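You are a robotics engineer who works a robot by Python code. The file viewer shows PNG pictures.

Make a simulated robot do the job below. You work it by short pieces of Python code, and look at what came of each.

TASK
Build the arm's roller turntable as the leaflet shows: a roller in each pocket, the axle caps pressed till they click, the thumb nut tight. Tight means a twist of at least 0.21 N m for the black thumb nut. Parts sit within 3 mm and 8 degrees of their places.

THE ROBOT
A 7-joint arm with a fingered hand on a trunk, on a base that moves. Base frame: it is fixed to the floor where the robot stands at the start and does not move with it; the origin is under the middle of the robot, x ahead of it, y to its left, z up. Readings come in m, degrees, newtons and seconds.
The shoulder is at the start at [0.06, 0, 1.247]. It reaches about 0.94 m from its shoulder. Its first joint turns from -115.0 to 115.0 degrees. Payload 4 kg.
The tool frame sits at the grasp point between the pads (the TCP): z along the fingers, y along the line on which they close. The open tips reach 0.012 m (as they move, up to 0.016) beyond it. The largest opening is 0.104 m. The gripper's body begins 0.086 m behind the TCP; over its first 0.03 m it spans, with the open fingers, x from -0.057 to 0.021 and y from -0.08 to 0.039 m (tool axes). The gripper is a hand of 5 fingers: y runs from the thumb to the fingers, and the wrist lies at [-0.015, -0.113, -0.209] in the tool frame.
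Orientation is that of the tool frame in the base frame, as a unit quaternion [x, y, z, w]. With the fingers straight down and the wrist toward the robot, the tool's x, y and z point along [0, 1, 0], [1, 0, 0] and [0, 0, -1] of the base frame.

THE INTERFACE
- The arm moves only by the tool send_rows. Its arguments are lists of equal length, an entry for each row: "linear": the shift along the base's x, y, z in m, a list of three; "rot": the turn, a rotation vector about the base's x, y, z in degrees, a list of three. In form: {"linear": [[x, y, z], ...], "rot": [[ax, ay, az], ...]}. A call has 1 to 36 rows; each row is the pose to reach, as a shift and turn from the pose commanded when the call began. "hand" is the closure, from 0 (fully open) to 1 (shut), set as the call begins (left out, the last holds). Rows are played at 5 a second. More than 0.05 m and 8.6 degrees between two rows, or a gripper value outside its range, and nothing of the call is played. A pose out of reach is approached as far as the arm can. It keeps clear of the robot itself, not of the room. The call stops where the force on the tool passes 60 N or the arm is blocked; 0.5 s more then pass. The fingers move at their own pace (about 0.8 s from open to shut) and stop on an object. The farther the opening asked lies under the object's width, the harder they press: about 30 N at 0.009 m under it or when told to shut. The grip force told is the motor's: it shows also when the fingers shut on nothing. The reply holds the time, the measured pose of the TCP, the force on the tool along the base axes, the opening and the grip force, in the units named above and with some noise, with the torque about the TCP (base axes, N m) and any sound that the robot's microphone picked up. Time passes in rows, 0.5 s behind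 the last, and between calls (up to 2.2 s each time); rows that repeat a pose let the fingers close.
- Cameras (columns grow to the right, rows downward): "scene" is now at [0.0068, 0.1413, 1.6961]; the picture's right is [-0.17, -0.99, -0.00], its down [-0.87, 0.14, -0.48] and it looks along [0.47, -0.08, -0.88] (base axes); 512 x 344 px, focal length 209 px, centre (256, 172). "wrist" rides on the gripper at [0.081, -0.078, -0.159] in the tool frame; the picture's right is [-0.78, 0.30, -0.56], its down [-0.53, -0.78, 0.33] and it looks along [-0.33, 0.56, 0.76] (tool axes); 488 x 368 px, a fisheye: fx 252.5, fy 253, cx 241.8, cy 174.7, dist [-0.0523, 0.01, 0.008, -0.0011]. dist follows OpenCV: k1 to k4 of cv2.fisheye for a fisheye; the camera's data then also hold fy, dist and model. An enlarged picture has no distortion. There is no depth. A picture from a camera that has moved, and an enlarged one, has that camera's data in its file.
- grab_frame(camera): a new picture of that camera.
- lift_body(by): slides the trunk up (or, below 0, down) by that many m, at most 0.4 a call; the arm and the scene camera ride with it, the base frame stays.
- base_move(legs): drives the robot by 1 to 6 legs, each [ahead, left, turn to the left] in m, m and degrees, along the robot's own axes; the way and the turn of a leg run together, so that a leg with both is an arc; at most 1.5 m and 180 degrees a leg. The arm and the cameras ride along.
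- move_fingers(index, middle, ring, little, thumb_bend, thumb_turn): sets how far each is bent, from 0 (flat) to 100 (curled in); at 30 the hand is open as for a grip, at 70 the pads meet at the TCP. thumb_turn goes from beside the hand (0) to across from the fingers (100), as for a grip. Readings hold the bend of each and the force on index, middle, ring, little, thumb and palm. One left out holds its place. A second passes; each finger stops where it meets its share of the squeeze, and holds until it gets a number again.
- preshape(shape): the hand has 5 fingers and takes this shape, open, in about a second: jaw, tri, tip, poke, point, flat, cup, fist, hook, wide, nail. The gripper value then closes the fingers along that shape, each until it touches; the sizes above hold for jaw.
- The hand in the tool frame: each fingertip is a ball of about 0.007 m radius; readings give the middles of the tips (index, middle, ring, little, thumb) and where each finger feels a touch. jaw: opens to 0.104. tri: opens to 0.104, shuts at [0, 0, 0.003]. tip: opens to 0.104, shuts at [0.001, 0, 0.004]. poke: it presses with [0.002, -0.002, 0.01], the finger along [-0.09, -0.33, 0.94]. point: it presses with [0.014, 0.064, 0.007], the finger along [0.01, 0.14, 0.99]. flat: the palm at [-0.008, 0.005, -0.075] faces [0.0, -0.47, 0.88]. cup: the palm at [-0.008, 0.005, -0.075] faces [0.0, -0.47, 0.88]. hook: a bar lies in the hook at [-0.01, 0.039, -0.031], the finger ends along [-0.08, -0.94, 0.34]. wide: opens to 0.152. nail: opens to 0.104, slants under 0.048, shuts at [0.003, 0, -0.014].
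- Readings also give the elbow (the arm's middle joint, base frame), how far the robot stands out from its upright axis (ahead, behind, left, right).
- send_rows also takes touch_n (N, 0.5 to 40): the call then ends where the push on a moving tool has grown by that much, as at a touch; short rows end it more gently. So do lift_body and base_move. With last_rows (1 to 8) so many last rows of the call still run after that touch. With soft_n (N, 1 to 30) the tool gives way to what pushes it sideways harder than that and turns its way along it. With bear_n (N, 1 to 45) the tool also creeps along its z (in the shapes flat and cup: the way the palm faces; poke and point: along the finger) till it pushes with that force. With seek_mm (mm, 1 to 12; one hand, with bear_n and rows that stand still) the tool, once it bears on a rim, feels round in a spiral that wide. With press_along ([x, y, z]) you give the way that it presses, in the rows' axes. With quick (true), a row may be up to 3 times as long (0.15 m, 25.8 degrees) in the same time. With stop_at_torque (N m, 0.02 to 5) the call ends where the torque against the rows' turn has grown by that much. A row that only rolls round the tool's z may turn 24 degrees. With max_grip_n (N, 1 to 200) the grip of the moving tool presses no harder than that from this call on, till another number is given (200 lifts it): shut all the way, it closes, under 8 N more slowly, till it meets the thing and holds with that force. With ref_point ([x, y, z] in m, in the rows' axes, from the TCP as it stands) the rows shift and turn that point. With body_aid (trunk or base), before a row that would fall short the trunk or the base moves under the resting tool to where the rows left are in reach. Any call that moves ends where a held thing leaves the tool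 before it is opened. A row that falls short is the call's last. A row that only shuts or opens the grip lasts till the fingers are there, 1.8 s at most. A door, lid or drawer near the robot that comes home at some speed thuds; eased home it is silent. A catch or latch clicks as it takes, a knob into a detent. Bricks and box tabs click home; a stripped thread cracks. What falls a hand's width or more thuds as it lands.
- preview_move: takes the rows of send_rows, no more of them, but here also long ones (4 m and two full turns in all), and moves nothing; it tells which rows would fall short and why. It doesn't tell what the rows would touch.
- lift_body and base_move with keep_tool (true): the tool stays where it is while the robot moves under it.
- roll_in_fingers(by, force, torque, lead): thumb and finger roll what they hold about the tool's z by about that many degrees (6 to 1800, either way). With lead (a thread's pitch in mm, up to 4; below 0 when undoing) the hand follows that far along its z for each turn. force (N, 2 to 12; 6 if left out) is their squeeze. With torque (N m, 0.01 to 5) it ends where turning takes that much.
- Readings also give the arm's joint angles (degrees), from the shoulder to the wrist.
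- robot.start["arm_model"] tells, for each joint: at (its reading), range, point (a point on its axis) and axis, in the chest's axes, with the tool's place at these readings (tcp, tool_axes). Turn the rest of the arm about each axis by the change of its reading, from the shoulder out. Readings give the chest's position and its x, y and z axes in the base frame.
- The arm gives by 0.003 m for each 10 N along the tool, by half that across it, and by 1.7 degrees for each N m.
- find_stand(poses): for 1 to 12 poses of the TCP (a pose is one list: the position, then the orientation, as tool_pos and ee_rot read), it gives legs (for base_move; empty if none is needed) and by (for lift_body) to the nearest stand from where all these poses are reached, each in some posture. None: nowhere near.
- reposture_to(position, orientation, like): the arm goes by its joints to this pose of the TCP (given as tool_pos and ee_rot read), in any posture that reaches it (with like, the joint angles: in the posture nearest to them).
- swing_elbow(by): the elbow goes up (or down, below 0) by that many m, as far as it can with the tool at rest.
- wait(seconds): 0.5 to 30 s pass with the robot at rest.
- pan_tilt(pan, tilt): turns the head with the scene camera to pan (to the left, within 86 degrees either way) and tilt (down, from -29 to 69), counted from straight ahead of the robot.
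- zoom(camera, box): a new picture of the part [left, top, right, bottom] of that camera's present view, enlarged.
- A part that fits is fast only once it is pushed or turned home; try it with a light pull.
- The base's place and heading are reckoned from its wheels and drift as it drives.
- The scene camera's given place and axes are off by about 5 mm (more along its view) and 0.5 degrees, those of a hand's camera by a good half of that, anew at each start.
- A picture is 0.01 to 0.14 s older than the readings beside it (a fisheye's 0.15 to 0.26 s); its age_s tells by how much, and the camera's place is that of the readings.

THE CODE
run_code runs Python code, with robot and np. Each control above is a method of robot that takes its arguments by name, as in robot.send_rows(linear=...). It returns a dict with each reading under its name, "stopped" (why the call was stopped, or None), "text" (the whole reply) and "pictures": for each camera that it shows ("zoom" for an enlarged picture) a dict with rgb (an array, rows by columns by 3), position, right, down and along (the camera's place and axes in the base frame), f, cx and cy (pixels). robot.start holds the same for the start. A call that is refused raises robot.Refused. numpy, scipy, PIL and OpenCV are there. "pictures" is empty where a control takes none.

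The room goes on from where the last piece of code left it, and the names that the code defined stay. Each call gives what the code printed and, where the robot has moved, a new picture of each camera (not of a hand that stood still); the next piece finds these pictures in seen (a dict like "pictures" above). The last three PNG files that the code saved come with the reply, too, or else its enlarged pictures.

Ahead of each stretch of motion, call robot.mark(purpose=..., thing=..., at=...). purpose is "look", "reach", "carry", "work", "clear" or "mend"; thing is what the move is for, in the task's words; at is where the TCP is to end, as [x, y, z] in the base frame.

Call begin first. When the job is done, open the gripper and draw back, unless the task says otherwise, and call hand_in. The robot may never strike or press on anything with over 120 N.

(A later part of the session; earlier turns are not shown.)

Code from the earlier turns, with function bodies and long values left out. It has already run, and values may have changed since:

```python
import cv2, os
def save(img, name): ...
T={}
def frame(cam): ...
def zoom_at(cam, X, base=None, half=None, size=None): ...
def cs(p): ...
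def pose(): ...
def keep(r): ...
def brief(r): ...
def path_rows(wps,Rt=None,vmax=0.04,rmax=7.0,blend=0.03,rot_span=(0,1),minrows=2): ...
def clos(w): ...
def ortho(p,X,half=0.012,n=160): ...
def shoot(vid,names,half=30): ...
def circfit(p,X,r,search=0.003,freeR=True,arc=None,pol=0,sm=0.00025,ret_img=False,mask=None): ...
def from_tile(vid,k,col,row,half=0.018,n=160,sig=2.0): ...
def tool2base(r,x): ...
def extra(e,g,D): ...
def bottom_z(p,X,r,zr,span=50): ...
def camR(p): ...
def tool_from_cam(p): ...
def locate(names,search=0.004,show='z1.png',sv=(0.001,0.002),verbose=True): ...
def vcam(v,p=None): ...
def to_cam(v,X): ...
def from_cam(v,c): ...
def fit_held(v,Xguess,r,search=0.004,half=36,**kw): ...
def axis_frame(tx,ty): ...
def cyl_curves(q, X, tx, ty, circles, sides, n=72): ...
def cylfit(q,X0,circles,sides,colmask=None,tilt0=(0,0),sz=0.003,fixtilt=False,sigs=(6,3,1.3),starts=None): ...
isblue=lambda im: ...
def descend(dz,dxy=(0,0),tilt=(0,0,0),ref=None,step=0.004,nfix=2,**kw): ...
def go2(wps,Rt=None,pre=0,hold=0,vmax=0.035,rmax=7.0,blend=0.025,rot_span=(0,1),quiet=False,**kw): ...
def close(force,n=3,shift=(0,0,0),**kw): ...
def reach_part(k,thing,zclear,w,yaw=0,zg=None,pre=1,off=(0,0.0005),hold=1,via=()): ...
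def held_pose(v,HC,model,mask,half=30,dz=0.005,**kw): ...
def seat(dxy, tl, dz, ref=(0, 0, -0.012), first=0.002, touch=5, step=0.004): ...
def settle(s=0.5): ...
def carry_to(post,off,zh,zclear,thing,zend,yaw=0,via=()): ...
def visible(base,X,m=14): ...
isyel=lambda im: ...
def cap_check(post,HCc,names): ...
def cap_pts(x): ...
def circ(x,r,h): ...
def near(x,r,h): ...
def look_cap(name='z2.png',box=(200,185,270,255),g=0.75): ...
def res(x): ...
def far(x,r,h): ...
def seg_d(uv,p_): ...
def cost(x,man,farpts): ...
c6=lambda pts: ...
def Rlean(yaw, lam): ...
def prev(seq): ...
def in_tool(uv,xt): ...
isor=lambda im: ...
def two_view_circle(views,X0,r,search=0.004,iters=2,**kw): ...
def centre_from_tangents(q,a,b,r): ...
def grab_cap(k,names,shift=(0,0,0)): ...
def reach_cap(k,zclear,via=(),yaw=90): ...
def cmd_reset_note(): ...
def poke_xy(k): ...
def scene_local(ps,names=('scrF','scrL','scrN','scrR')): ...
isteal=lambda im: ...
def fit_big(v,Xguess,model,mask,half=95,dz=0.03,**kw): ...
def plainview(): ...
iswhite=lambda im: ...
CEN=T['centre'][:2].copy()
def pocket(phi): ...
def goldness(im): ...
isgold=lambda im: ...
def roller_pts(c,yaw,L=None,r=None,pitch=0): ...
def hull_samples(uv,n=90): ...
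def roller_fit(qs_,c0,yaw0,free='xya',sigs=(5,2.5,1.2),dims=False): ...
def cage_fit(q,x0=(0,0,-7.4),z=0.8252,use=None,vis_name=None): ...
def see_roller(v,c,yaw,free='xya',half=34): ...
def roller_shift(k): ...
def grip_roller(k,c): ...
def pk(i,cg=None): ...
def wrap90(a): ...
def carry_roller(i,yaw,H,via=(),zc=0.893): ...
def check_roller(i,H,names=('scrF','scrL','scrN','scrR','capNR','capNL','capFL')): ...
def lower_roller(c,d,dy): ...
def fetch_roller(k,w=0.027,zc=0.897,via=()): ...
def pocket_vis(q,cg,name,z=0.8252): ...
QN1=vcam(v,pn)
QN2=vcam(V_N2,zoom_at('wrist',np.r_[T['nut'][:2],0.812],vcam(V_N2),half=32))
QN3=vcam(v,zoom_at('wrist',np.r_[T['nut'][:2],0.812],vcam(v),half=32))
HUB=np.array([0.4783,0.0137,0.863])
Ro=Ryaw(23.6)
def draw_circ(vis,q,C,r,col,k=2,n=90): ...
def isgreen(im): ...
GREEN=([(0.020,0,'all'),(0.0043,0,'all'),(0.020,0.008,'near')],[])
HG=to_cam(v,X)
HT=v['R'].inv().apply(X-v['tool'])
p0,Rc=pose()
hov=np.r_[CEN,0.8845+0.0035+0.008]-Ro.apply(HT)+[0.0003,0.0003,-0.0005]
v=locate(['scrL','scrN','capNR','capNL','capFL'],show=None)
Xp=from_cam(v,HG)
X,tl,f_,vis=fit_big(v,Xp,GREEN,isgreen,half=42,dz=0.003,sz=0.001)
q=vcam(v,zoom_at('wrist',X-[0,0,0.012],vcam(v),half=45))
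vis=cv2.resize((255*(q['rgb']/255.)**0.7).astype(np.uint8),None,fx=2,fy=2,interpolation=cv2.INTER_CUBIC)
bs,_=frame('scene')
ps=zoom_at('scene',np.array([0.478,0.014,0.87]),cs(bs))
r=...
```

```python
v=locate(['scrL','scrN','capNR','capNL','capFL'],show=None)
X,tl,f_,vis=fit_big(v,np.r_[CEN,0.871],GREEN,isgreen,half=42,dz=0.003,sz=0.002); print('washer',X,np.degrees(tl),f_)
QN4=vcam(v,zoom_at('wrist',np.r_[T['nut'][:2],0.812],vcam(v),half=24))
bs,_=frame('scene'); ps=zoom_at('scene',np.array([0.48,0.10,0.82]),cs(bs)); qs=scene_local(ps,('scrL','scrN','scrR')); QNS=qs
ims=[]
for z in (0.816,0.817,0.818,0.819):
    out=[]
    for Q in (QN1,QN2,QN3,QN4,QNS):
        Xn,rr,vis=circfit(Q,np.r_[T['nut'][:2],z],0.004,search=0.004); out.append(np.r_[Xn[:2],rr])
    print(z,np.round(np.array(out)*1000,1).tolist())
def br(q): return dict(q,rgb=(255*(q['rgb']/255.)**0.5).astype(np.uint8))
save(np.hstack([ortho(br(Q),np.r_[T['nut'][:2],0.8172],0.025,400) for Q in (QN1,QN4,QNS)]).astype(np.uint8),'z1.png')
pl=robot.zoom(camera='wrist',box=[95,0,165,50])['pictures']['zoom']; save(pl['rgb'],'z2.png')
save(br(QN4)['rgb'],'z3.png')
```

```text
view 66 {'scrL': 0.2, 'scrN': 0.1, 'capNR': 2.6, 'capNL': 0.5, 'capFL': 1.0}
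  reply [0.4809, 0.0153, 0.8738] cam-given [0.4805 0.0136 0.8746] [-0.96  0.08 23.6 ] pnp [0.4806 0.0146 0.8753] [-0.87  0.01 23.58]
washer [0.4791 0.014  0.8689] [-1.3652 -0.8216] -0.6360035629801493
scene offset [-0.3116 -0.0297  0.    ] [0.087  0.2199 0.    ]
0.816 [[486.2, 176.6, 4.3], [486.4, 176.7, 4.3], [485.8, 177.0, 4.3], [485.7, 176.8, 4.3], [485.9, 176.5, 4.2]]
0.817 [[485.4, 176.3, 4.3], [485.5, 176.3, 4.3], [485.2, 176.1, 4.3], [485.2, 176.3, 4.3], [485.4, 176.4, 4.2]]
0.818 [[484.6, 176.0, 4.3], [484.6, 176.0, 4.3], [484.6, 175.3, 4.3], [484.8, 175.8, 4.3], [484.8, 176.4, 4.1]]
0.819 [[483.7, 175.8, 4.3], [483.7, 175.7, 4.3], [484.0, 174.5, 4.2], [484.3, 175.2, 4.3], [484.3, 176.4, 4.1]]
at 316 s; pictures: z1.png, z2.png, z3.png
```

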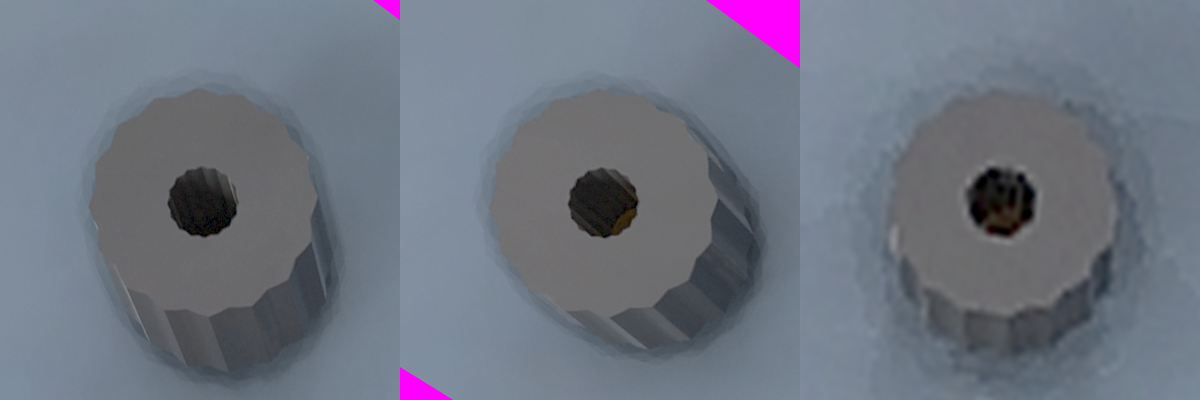

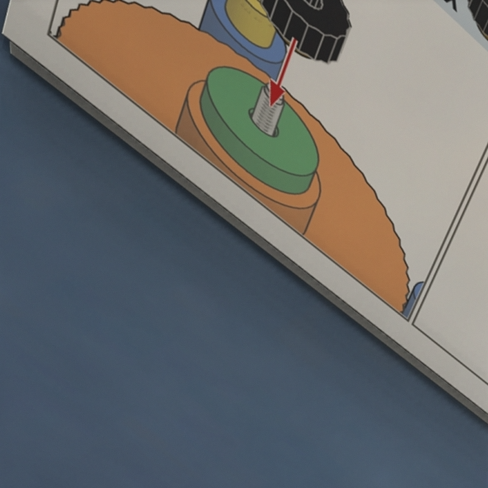

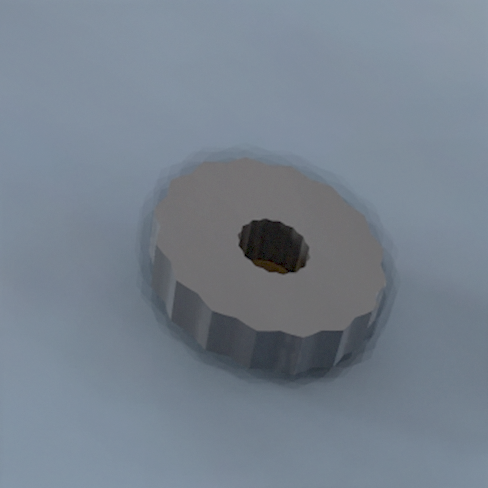

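```python
NC=np.array([0.4853,0.1762,0.8171])
print(bottom_z(QN4,NC,0.0137,(0.803,0.813)),bottom_z(QN1,NC,0.0137,(0.803,0.813)))
p0,Rc=pose(); tgt=NC+[0.001,0.0005,0]-Ro.apply([0.0008,-0.0005,0]); tgt[2]=0.816
robot.mark(purpose='reach',thing='black thumb nut',at=tgt.tolist())
P_,Q=path_rows([[p0[0],p0[1],0.915],[tgt[0],tgt[1]-0.005,0.905],[tgt[0],tgt[1],0.845]],Ro,0.033,7.0,0.016,(0.2,0.9))
P_=np.r_[[[0,0,0.0005]],P_]; Q=np.r_[np.zeros((1,3)),Q]
r=keep(robot.send_rows(linear=P_.tolist(),rot=Q.tolist(),hand=clos(0.05))); brief(r)
r=keep(robot.preshape(shape='tip')); brief(r); print(r['fingertips'])
v=plainview(); q=vcam(v,zoom_at('wrist',NC,vcam(v),half=26))
for z in (0.814,0.8155,0.817):
    Xn,rr,vis=circfit(q,np.r_[NC[:2],z],0.0043,search=0.004); print(Xn,rr,v['R'].inv().apply(Xn-v['tool']))
save(cv2.resize(br(q)['rgb'],None,fx=2,fy=2,interpolation=cv2.INTER_CUBIC),'z1.png')
v2=locate(['scrL','scrN','scrF','capNL','capFL'],show='z3.png'); print(v2['R'].inv().apply(NC-v2['tool']))
bs,_=frame('scene'); ps=zoom_at('scene',np.array([0.478,0.014,0.85]),cs(bs)); save(cv2.resize(ps['rgb'],None,fx=2,fy=2,interpolation=cv2.INTER_CUBIC),'z2.png')
```

```text
[] []
t 319.1 pos [0.4871 0.1774 0.8461] rot [ 0.24  0.24 23.57] F [0.0, 0.5, -0.2] M [-0.02, 0.03, -0.01] w 0.0497 gf 0.2 ff [0.0, 0.1, 0.1, 0.0, 0.0, 0.0] stopped None
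    joints allow a turn about the tool's z of : [340.0, -210.0]
t 320.0 pos [0.4875 0.1772 0.8458] rot [ 0.24  0.24 23.57] F [-0.4, 0.2, -0.6] M [-0.01, 0.01, -0.01] w 0.0962 gf 0.0 ff [0.1, 0.0, 0.0, 0.1, 0.1, 0.0] stopped None
[[0.0008, 0.0563, 0.0032], [-0.0083, -0.0024, -0.0444], [-0.0249, -0.007, -0.0561], [-0.0362, -0.0094, -0.0624], [-0.0001, -0.0587, 0.0019]]
[0.486  0.1766 0.814 ] 0.004366120742366443 [-0.0002  0.0003  0.0312]
[0.4852 0.1769 0.8155] 0.004325020868743584 [ 0.0004 -0.0003  0.0297]
[0.4844 0.1773 0.817 ] 0.004297357638031631 [ 0.0011 -0.0009  0.0282]
view 67 {'scrL': 0.1}
  reply [0.4875, 0.1772, 0.8458] cam-given [0.4859 0.1766 0.8452] [ 0.26  0.3  23.69] pnp [0.4862 0.1759 0.8458] [ 0.23  0.3  23.68]
[ 0.0005 -0.0006  0.0287]
at 325 s; pictures: scene, wrist, z1.png, z3.png, z2.png
```

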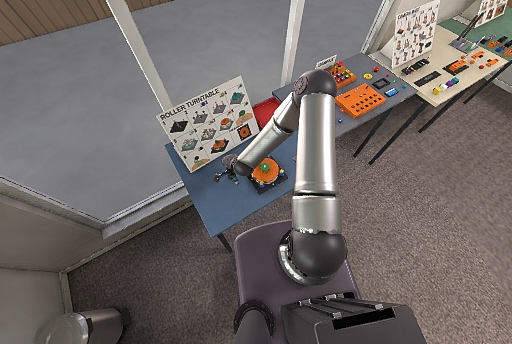

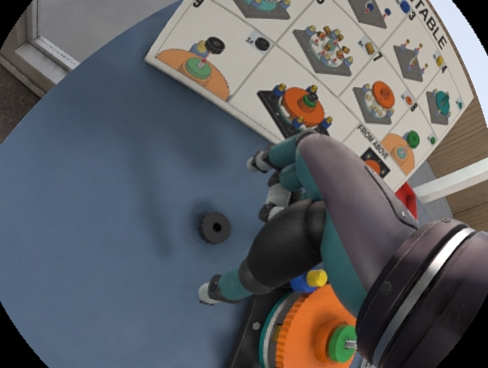

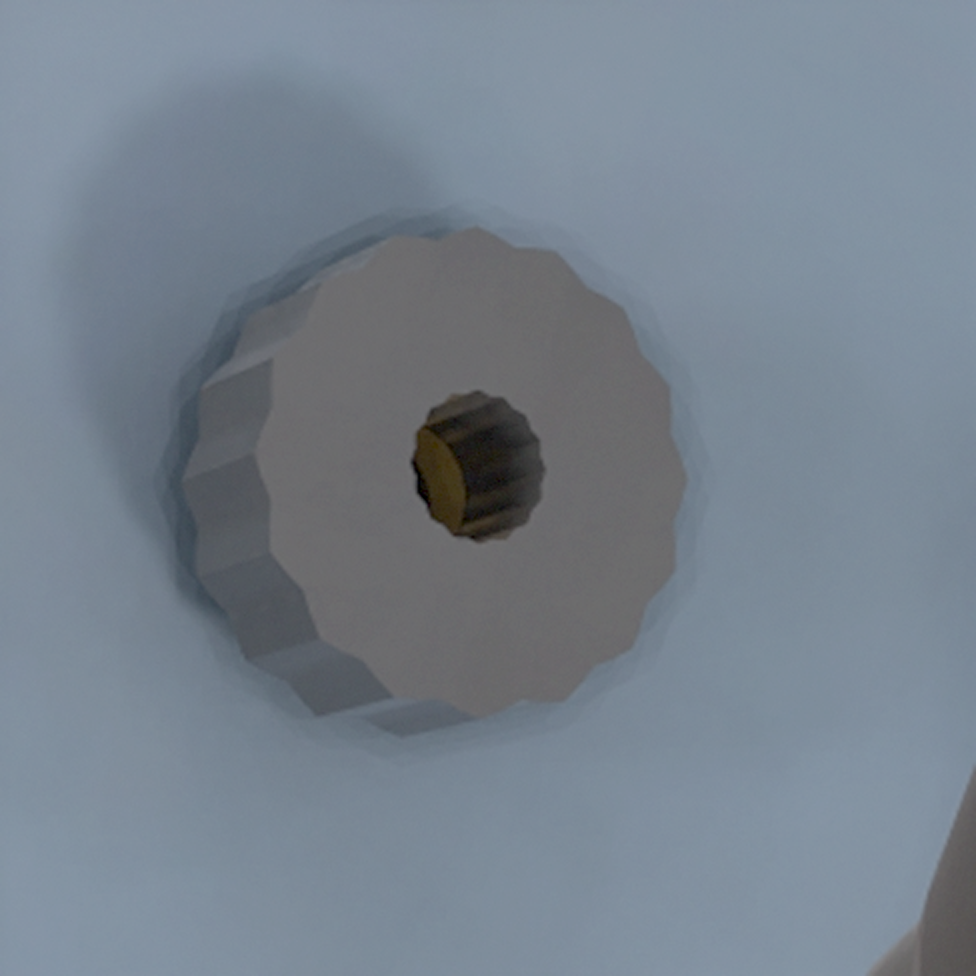

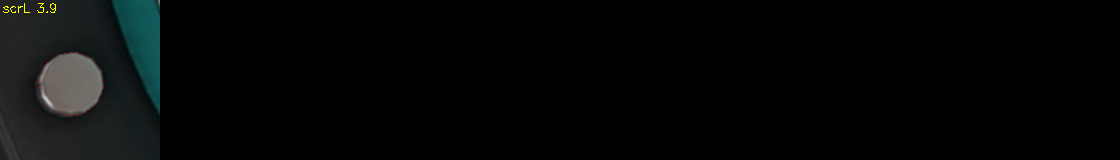

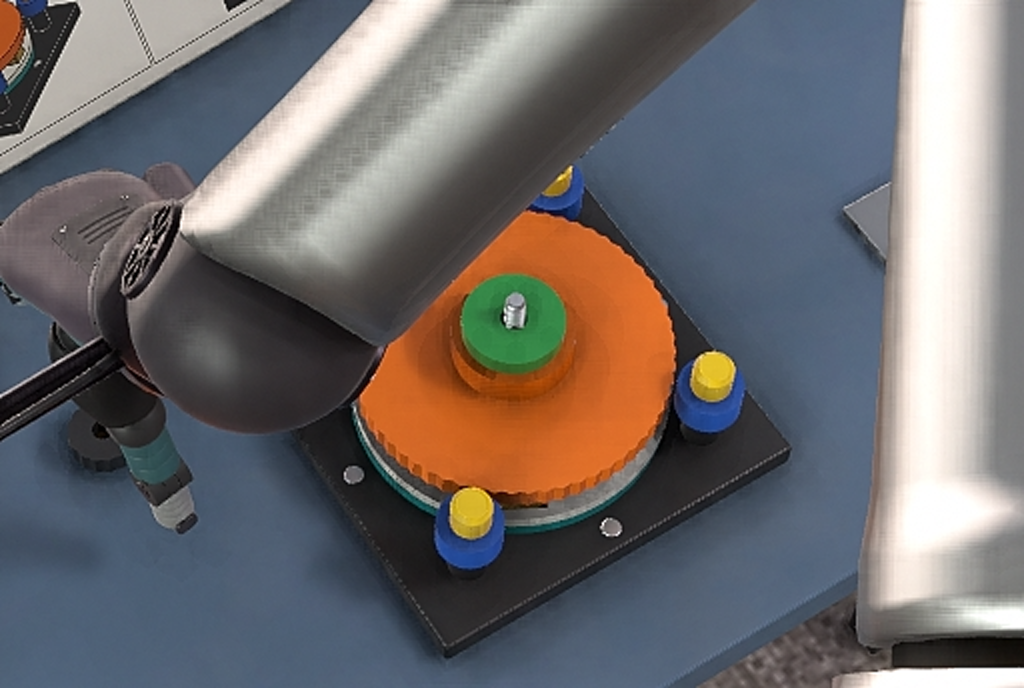

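```python
p0,Rc=pose()
r=go2([p0+[-0.0003,0,-0.0297]],Ro,vmax=0.009,hand=clos(0.04),hold=4)
NUT=([(0.0137,0,'all'),(0.0043,0,'all'),(0.0137,0.009,'near')],[])
def nut_top(v,Xg,half=24):
    q=vcam(v,zoom_at('wrist',Xg-[0,0,0.003],vcam(v),half=half)); Xn,rr,_=circfit(q,Xg,0.0043,search=0.003)
    return Xn,rr,q
v=plainview(); Xn,rr,q=nut_top(v,np.r_[v['tool'][:2],0.8168]); print(Xn,rr,v['tool'],v['R'].inv().apply(Xn-v['tool'])); print(r['fingertips'])
save(cv2.resize(br(q)['rgb'],None,fx=2,fy=2,interpolation=cv2.INTER_CUBIC),'z1.png')
```

```text
t 328.5 pos [0.4877 0.1763 0.8152] rot [ 0.    0.   23.57] F [-1.0, 0.2, -0.4] M [0.02, 0.0, 0.02] w 0.0395 gf 0.0 ff [0.0, 0.0, 0.2, 0.0, 0.1, 0.0] stopped None
    mean force : [0.19, 0.31, -0.31]
    joints allow a turn about the tool's z of : [340.0, -210.0]
[0.4846 0.177  0.8168] 0.004307256882478239 [0.4859 0.176  0.815 ] [ 0.0014 -0.0008 -0.0018]
[[-0.0003, 0.0281, 0.0039], [-0.0092, -0.0035, -0.047], [-0.0246, -0.0074, -0.0548], [-0.0354, -0.0073, -0.0618], [0.0, -0.0277, 0.0027]]
at 329 s; pictures: scene, wrist, z1.png
```

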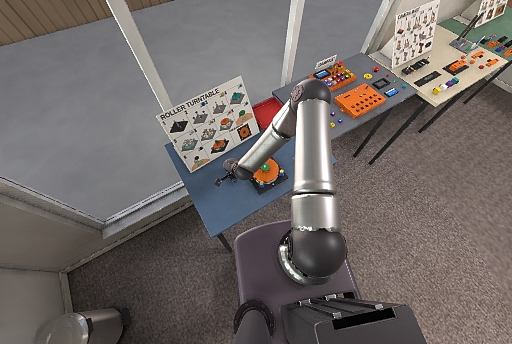

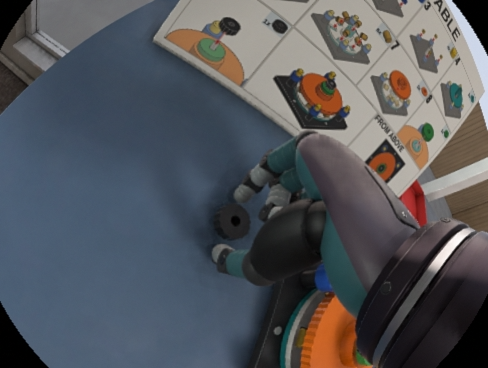

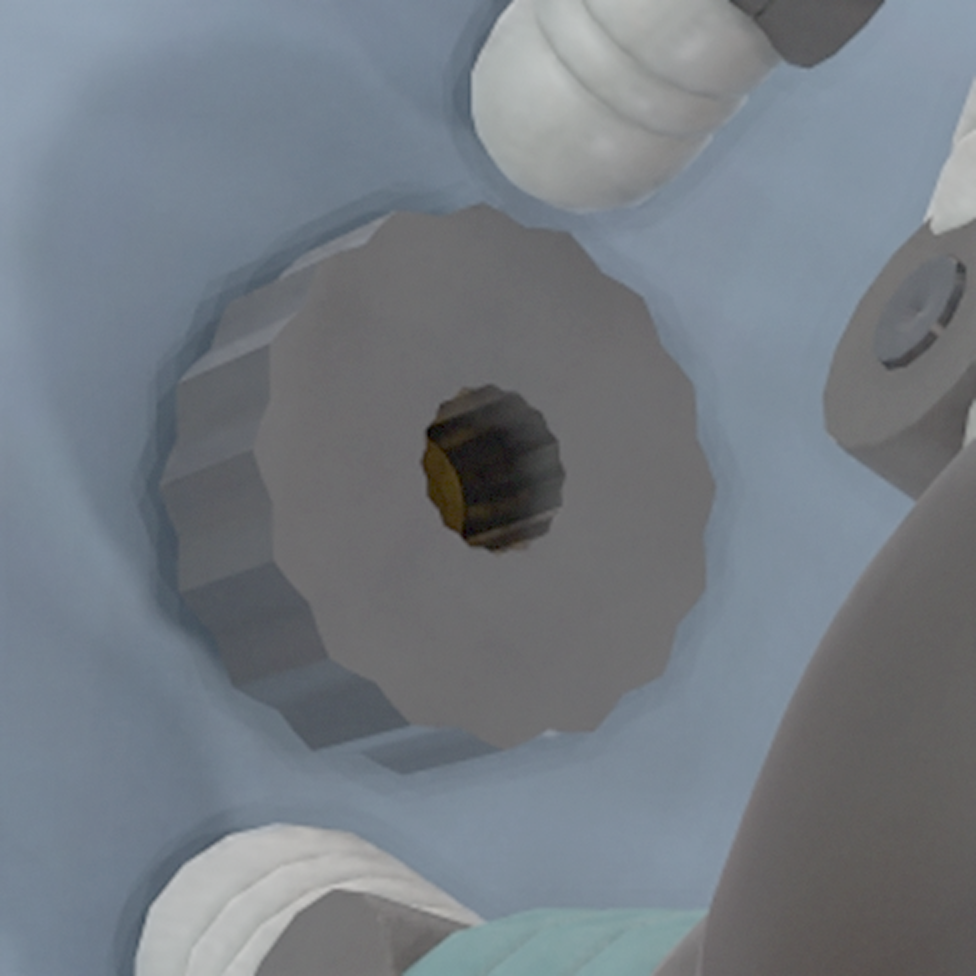

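```python
r=close(7.5,n=6,shift=Ro.apply([0.0007,-0.0002,0])); print(r['fingertips'])
v=plainview(); Xn,rr,q=nut_top(v,Xn); print(Xn,rr,v['tool'],v['R'].inv().apply(Xn-v['tool']))
X,tl,f_,vis=cylfit(br(q),Xn,*NUT,sz=0.001); print(X,np.degrees(tl),f_,v['R'].inv().apply(X-v['tool'])); save(vis,'z1.png')
QNG=q; VNG=v; XNG=Xn
```

```text
t 330.7 pos [0.4867 0.1775 0.8151] rot [ 0.    0.   23.57] F [-0.5, -0.1, -0.8] M [-0.01, -0.04, 0.0] w 0.0248 gf 7.7 ff [6.2, 0.0, 0.0, 0.0, 6.1, 0.1] stopped None
    mean force : [-0.14, -0.21, 0.18]
    touch : [[0.0007, 0.0154, 0.0045], None, None, None, [-0.0003, -0.0132, 0.003]]
    joints allow a turn about the tool's z of : [340.0, -210.0]
[[0.0, 0.0199, 0.0039], [-0.0084, -0.0027, -0.0576], [-0.0245, -0.0057, -0.0637], [-0.0364, -0.0066, -0.0704], [-0.0004, -0.0195, 0.0027]]
[0.4849 0.1766 0.8168] 0.004291941624172923 [0.4858 0.1761 0.814 ] [ 0.0008 -0.0006 -0.0028]
[0.4848 0.1767 0.8171] [-2.679   0.8577] -0.641954937422543 [ 0.001  -0.0007 -0.0031]
at 331 s; pictures: scene, wrist, z1.png
```

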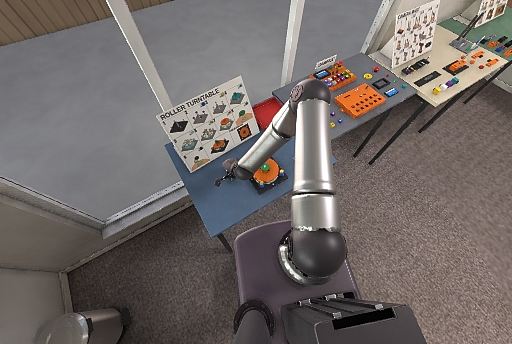

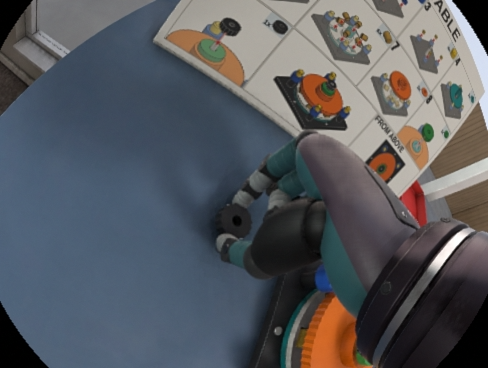

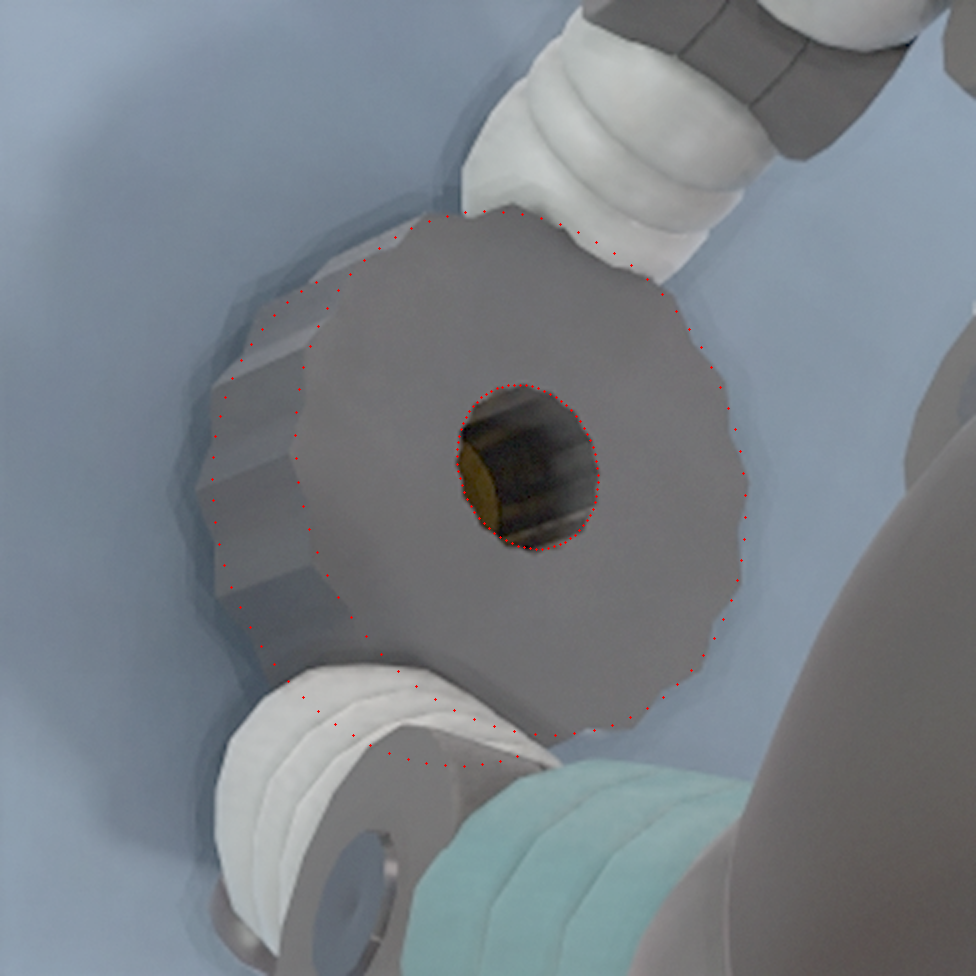

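```python
HT=np.array([0.0004,-0.0002,-0.0021]); HN=to_cam(v,v['tool']+v['R'].apply(HT)); p0,Rc=pose()
hov=np.r_[CEN,0.8845+0.003+0.015]-Ro.apply(HT)+[0.0005,0.0005,-0.0005]
robot.mark(purpose='carry',thing='black thumb nut',at=[float(hov[0]),float(hov[1]),0.896])
r=go2([[p0[0],p0[1]-0.004,0.912],[hov[0],hov[1],0.914],hov],Ro,vmax=0.028,hold=5,blend=0.03)
v=locate(['scrL','scrN','capNR','capNL','capFL'],show=None)
Xp=from_cam(v,HN); Xn,rr,q=nut_top(v,Xp); print(Xp,Xn,rr,v['R'].inv().apply(Xn-v['tool']))
NUT=([(0.0137,0,'all'),(0.0043,0,'all'),(0.0137,0.010,'near')],[])
X,tl,f_,vis=cylfit(br(q),Xn,*NUT,sz=0.0005); print(X,np.degrees(tl),f_); save(vis,'z1.png')
q2=vcam(v,zoom_at('wrist',X-[0,0,0.016],vcam(v),half=45))
vis=cv2.resize((255*(q2['rgb']/255.)**0.7).astype(np.uint8),None,fx=2,fy=2,interpolation=cv2.INTER_CUBIC)
draw_circ(vis,q2,np.r_[CEN,0.871],0.02,(255,255,255)); draw_circ(vis,q2,np.r_[CEN,0.8845],0.003,(255,0,255),n=30); draw_circ(vis,q2,np.r_[CEN,0.871],0.004,(255,0,255),n=30); draw_circ(vis,q2,np.r_[HUB[:2],0.8607],0.024,(0,0,255))
save(vis,'z2.png')
```

```text
t 334.4 pos [0.4785 0.0128 0.9005] rot [ 0.08 -0.08 23.57] F [-0.5, -0.6, -0.4] M [-0.01, 0.02, 0.0] w 0.0254 gf 7.8 ff [6.4, 0.0, 0.1, 0.0, 6.5, 0.0] stopped None
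    mean force : [0.02, 0.25, -0.26]
    touch : [[0.0002, 0.0152, 0.0045], None, None, None, [-0.0024, -0.0129, 0.003]]
    joints allow a turn about the tool's z of : [360.0, -200.0]
view 68 {'scrL': 0.2, 'scrN': 0.1, 'capNR': 2.5, 'capNL': 0.7, 'capFL': 0.5}
  reply [0.4785, 0.0128, 0.9005] cam-given [0.477  0.0137 0.901 ] [-0.   -0.09 23.67] pnp [0.4779 0.0136 0.9009] [ 0.02 -0.13 23.63]
[0.4775 0.0139 0.903 ] [0.478  0.0136 0.903 ] 0.004282347956056829 [-0.      0.0002 -0.0021]
[0.4777 0.0138 0.9034] [-2.1198  0.169 ] -0.7090596197190748
at 334 s; pictures: scene, wrist, z1.png, z2.png
```

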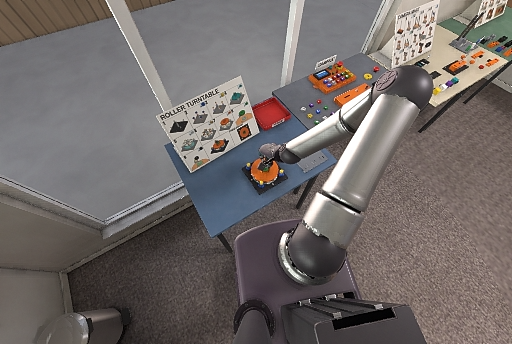

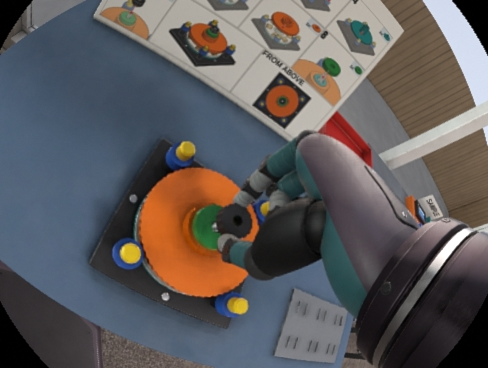

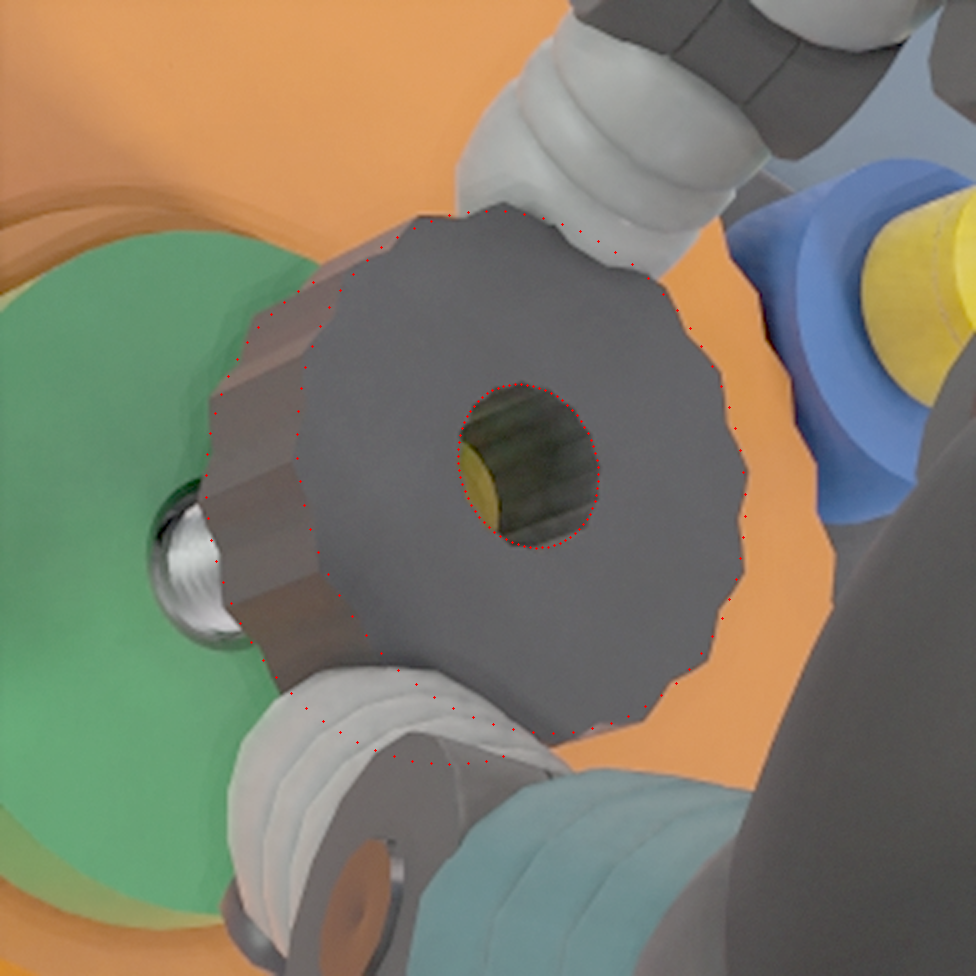

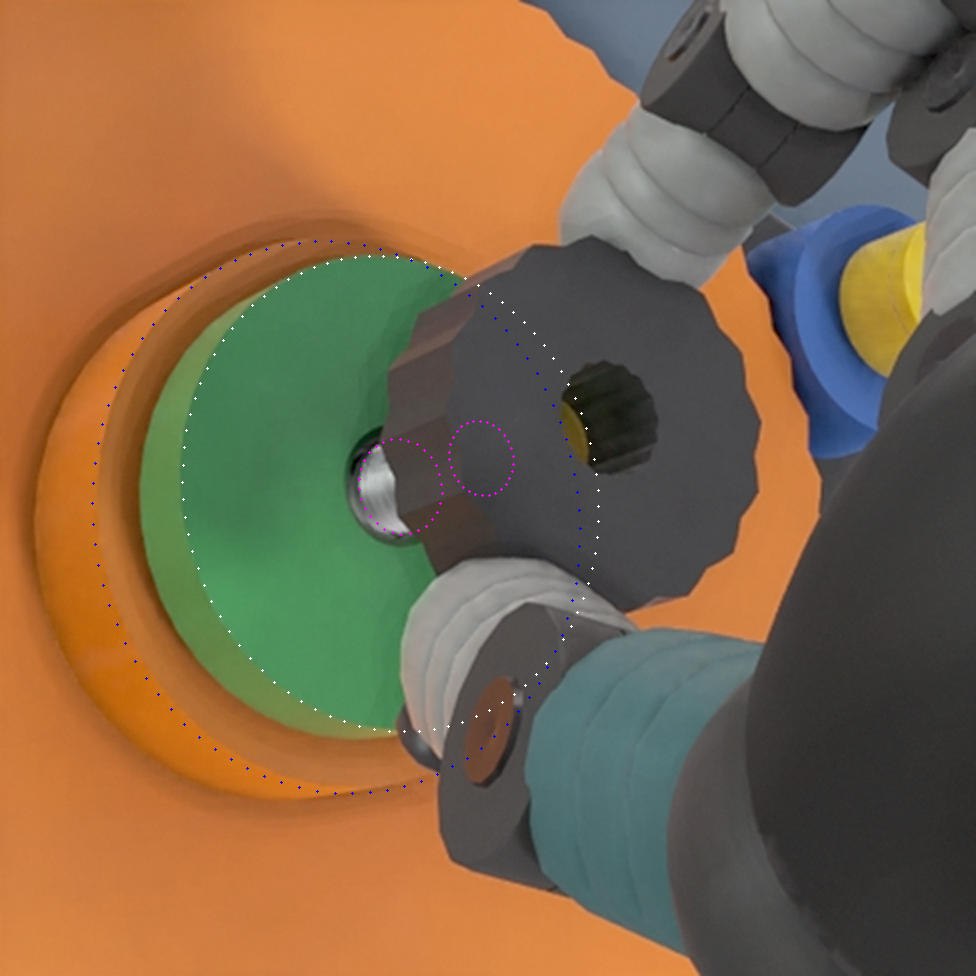

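```python
L=[[0,0.0004,-0.0012]]+[[-0.0001,0.0005,z] for z in (-0.0026,-0.004,-0.0052,-0.0064,-0.0076,-0.0088,-0.010)]
r=keep(robot.send_rows(linear=L,rot=[[0,0,0]]*len(L),touch_n=3)); brief(r)
v=locate(['scrL','scrN','capNR','capNL','capFL'],show=None)
Xp=from_cam(v,HN); Xn,rr,q=nut_top(v,Xp); print(Xp,Xn,rr,v['R'].inv().apply(Xn-v['tool']))
X,tl,f_,vis=cylfit(br(q),Xn,*NUT,sz=0.0005); print(X,np.degrees(tl),f_); save(vis,'z1.png')
```

```text
t 336.6 pos [0.4782 0.0143 0.8897] rot [ 0.08 -0.08 23.57] F [-0.1, -0.5, 0.6] M [-0.02, -0.01, -0.02] w 0.0249 gf 7.5 ff [6.5, 0.0, 0.0, 0.0, 6.2, 0.0] stopped None
    touch : [[-0.0001, 0.0149, 0.0039], None, None, None, [-0.0007, -0.0136, 0.0022]]
    joints allow a turn about the tool's z of : [360.0, -200.0]
view 69 {'scrL': 0.2, 'scrN': 0.2, 'capNR': 2.6, 'capNL': 0.5, 'capFL': 1.6}
  reply [0.4782, 0.0143, 0.8897] cam-given [0.4784 0.0139 0.8907] [-0.04 -0.11 23.7 ] pnp [0.4776 0.0137 0.8915] [ 0.01 -0.13 23.61]
[0.4772 0.014  0.8936] [0.4779 0.0138 0.8936] 0.0042337159038442936 [-0.      0.0003 -0.0021]
[0.4776 0.0139 0.894 ] [0.3922 0.6054] -0.688682740837809
at 337 s; pictures: scene, wrist, z1.png
```

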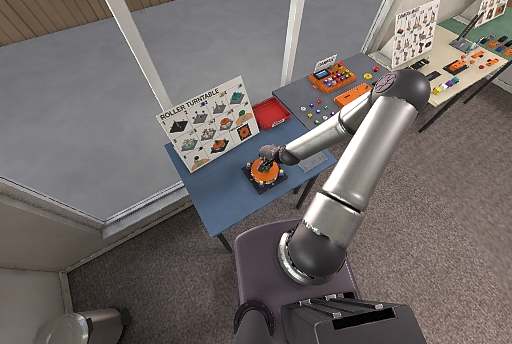

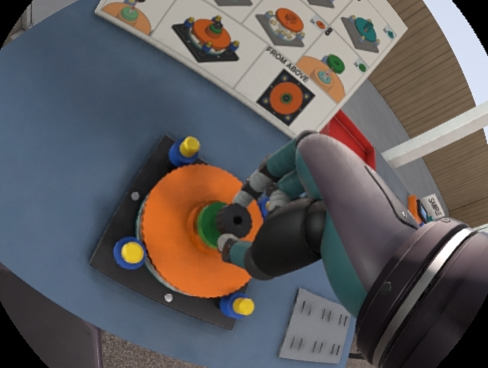

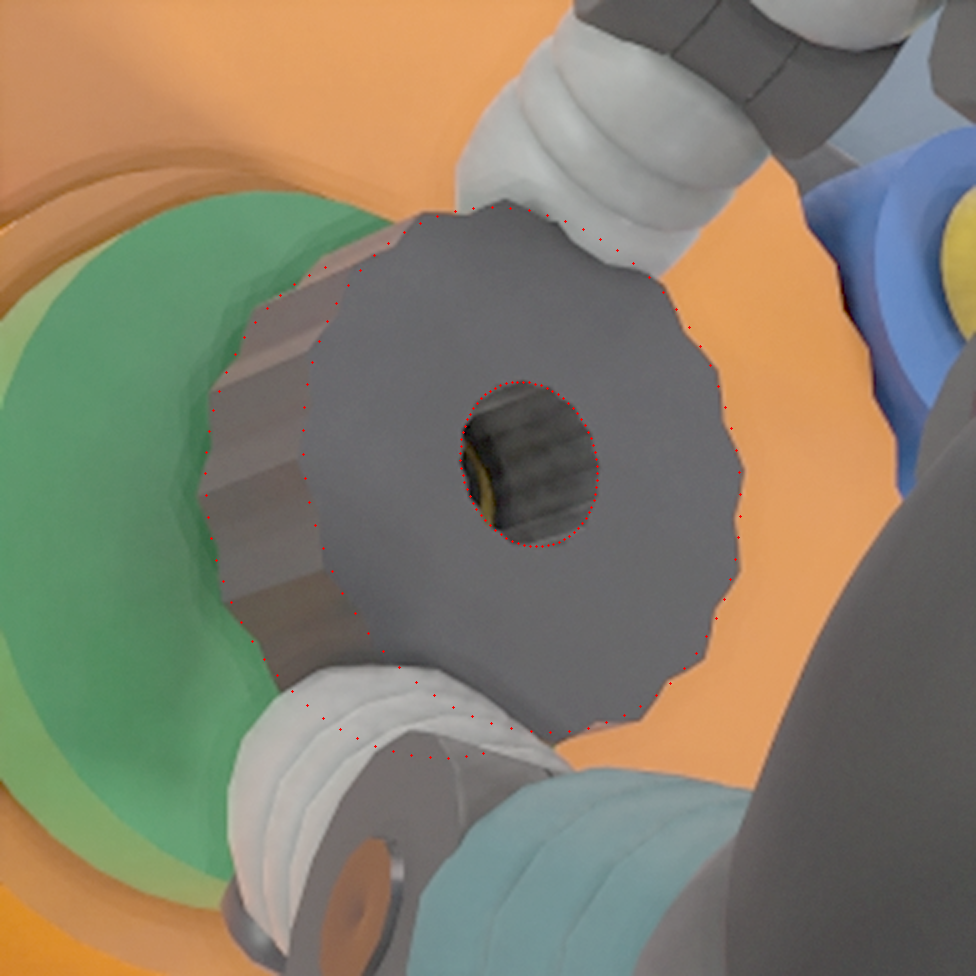

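```python
L=[[0,0,z] for z in (-0.001,-0.002,-0.003,-0.004,-0.005,-0.006)]
r=keep(robot.send_rows(linear=L,rot=[[0,0,0]]*len(L),touch_n=2.5)); brief(r)
v=locate(['scrL','scrN','capNR','capNL','capFL'],show=None)
Xp=from_cam(v,HN); Xn,rr,q=nut_top(v,Xp); print(Xp,Xn,rr,v['R'].inv().apply(Xn-v['tool']))
X,tl,f_,vis=cylfit(br(q),Xn,*NUT,sz=0.0005); print(X,np.degrees(tl),f_); save(vis,'z1.png')
```

```text
t 338.0 pos [0.4792 0.0145 0.8899] rot [ 0.08 -0.08 23.57] F [1.0, 1.1, 0.2] M [-0.03, 0.01, -0.01] w 0.0248 gf 7.8 ff [6.4, 0.0, 0.0, 0.0, 5.7, 0.1] stopped stopped in row 5: the force on the tool changed by as much as was asked; the commanded pose now lies on the row's line, as far along as the tool got
    touch : [[0.0006, 0.0153, 0.0039], None, None, None, [-0.0005, -0.0135, 0.003]]
    joints allow a turn about the tool's z of : [360.0, -200.0]
    stopped in row 5 : the force on the tool changed by as much as was asked; the commanded pose now lies on the row's line, as far along as the tool got
view 70 {'scrL': 0.2, 'scrN': 0.2, 'capNR': 2.5, 'capNL': 0.6, 'capFL': 1.7}
  reply [0.4792, 0.0145, 0.8899] cam-given [0.477  0.0135 0.8885] [ 0.04 -0.08 23.58] pnp [0.4779 0.0139 0.8896] [ 0.07 -0.14 23.62]
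[0.4775 0.0142 0.8917] [0.4778 0.0143 0.8917] 0.004277661766313102 [ 0.0004  0.0001 -0.0021]
[0.4775 0.0143 0.892 ] [ 0.1069 -1.828 ] -0.6489491534444134
at 338 s; pictures: scene, wrist, z1.png
```

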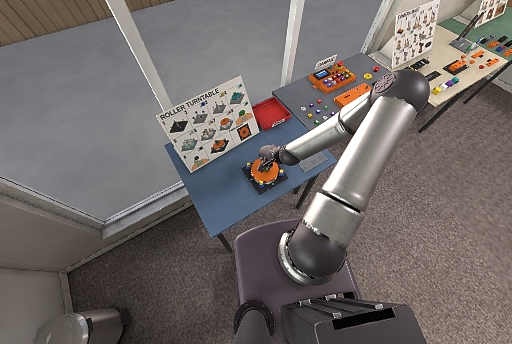

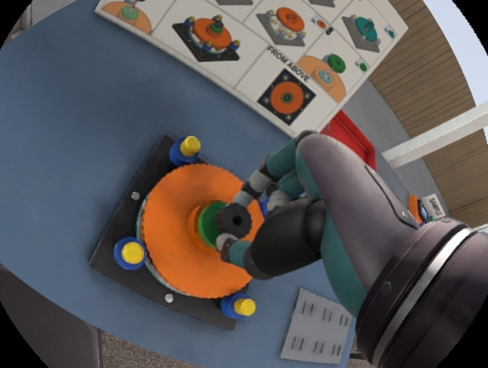

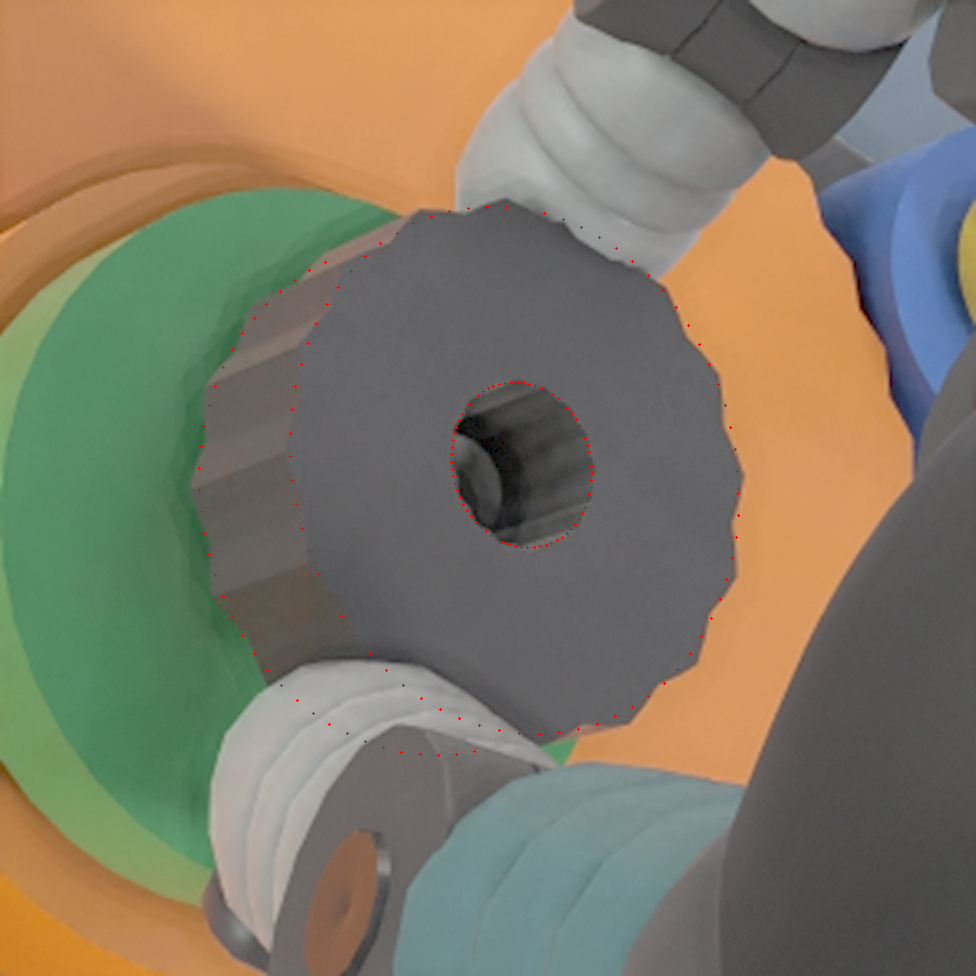

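```python
robot.mark(purpose='work',thing='black thumb nut',at=[0.479,0.0145,0.8845])
r=keep(robot.roll_in_fingers(by=600,force=6,torque=0.28,lead=1.25)); print(r['text'])
def nut_state(zg):
    v=locate(['scrL','scrN','capNR','capNL','capFL'],show=None,verbose=False)
    q=vcam(v,zoom_at('wrist',np.r_[CEN,zg-0.003],vcam(v),half=26)); Xn,rr,_=circfit(q,np.r_[CEN,zg],0.0043,search=0.003)
    d=Xn-q['position']; t=((CEN-q['position'][:2])@d[:2])/(d[:2]@d[:2]); X=q['position']+t*d
    print('nut top on axis',X,'r',rr*t,'tool',v['tool'],'in tool',v['R'].inv().apply(X-v['tool']))
    vis=cv2.resize(br(q)['rgb'],None,fx=2,fy=2,interpolation=cv2.INTER_CUBIC); draw_circ(vis,q,X,0.0043,(255,0,0),n=30); draw_circ(vis,q,np.r_[CEN,0.8845],0.003,(255,0,255),n=30); draw_circ(vis,q,np.r_[CEN,0.871],0.02,(255,255,255)); save(vis,'z1.png')
    return v,q,X
v,q,X=nut_state(0.890)
```

```text
time_s: 370.2
tool_pos: [0.4776, 0.0146, 0.8857]
ee_rot: [0.548, 0.837, 0.0, 0.0]
ft_force: [0.3, 0.4, -0.1]
moment: [0.02, 0.03, 0.0]
gripper_width: 0.031
gripper_force: 0.1
shape: tip
bend: [58.0, 96.0, 98.0, 98.0, 61.0, 100.0]
finger forces: [0.0, 0.0, 0.1, 0.1, 0.0, 0.0]
fingertips: [[0.0057, 0.0235, 0.0046], [-0.0079, -0.003, -0.0522], [-0.0251, -0.0055, -0.0594], [-0.0378, -0.007, -0.0641], [-0.0062, -0.0211, 0.0026]]
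joint angles: [41.1, 62.8, 35.3, 119.8, 4.9, -22.1, -58.4]
elbow: [0.2937, -0.202, 1.3943]
trunk travel left (down, up): [-0.816, 0.174]
robot x, y, heading: [0.0024, 0.0007, 0.1]
stands out: [0.528, 0.276, 0.276, 0.285]
chest position: [0.0016, -0.0006, 1.2362]
chest axes: [[1.0, 0.0, -0.0014], [0.0, 1.0, 0.0], [0.0014, 0.0, 1.0]]
head pan, tilt: [-9.5, 61.3]
fingers rolled: 603.0
strokes: 16
nut top on axis [0.478  0.0143 0.8884] r 0.0042583399709027 tool [0.4776 0.014  0.887 ] in tool [ 0.0001  0.0005 -0.0014]
at 370 s; pictures: scene, wrist, z1.png
```

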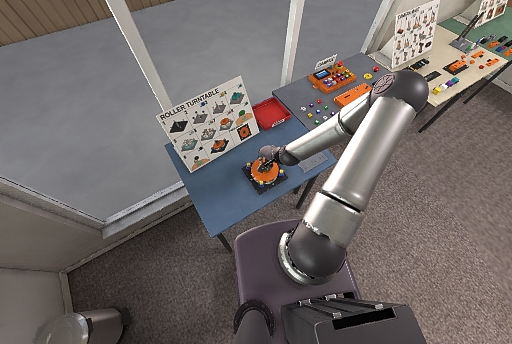

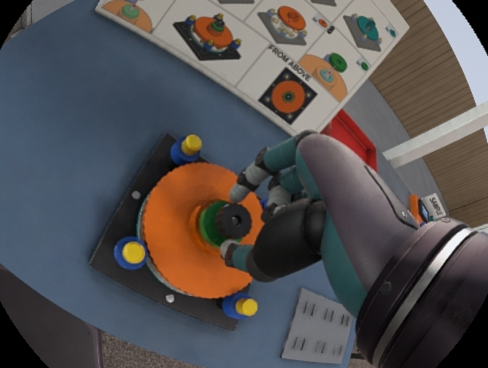

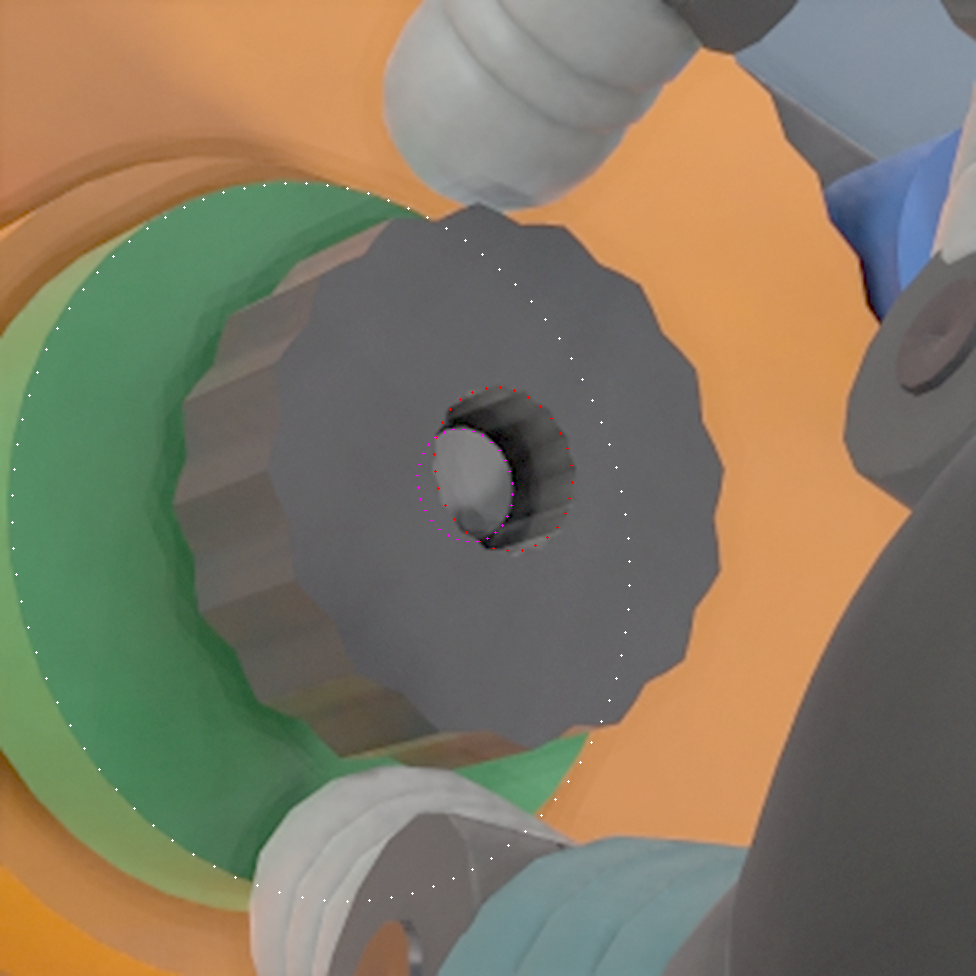

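```python
r=keep(robot.roll_in_fingers(by=1100,force=6,torque=0.28,lead=1.25)); print(r['text'])
v,q,X=nut_state(0.886)
```

```text
time_s: 423.5
tool_pos: [0.4699, 0.0378, 0.8894]
ee_rot: [-0.506, 0.862, 0.008, 0.01]
ft_force: [-0.4, -1.0, -0.2]
mean force: [0.91, 0.42, 0.22]
moment: [0.01, 0.03, 0.01]
gripper_width: 0.0
gripper_force: 9.1
shape: tip
bend: [70.0, 100.0, 100.0, 100.0, 70.0, 100.0]
finger forces: [0.1, 0.0, 0.0, 0.0, 0.1, 0.0]
fingertips: [[0.002, 0.0016, 0.0045], [-0.009, -0.003, -0.0579], [-0.0251, -0.0048, -0.0636], [-0.0372, -0.0055, -0.0696], [-0.0037, -0.0062, 0.003]]
joint angles: [33.3, 79.6, 52.0, 81.4, 145.4, -73.6, 50.8]
elbow: [0.3462, -0.189, 1.2996]
trunk travel left (down, up): [-0.816, 0.174]
robot x, y, heading: [0.0024, 0.0007, 0.1]
stands out: [0.636, 0.276, 0.276, 0.276]
chest position: [0.0025, -0.0001, 1.2342]
chest axes: [[1.0, 0.0, -0.0019], [0.0, 1.0, -0.0001], [0.0019, 0.0001, 1.0]]
head pan, tilt: [-9.5, 61.3]
fingers rolled: 685.0
strokes: 14
stopped: the grip shut on nothing
nut top on axis [0.4776 0.0141 0.886 ] r 0.0043036168683256385 tool [0.4679 0.0372 0.889 ] in tool [ 0.0155 -0.0197  0.0025]
at 424 s; pictures: scene, wrist, z1.png
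```

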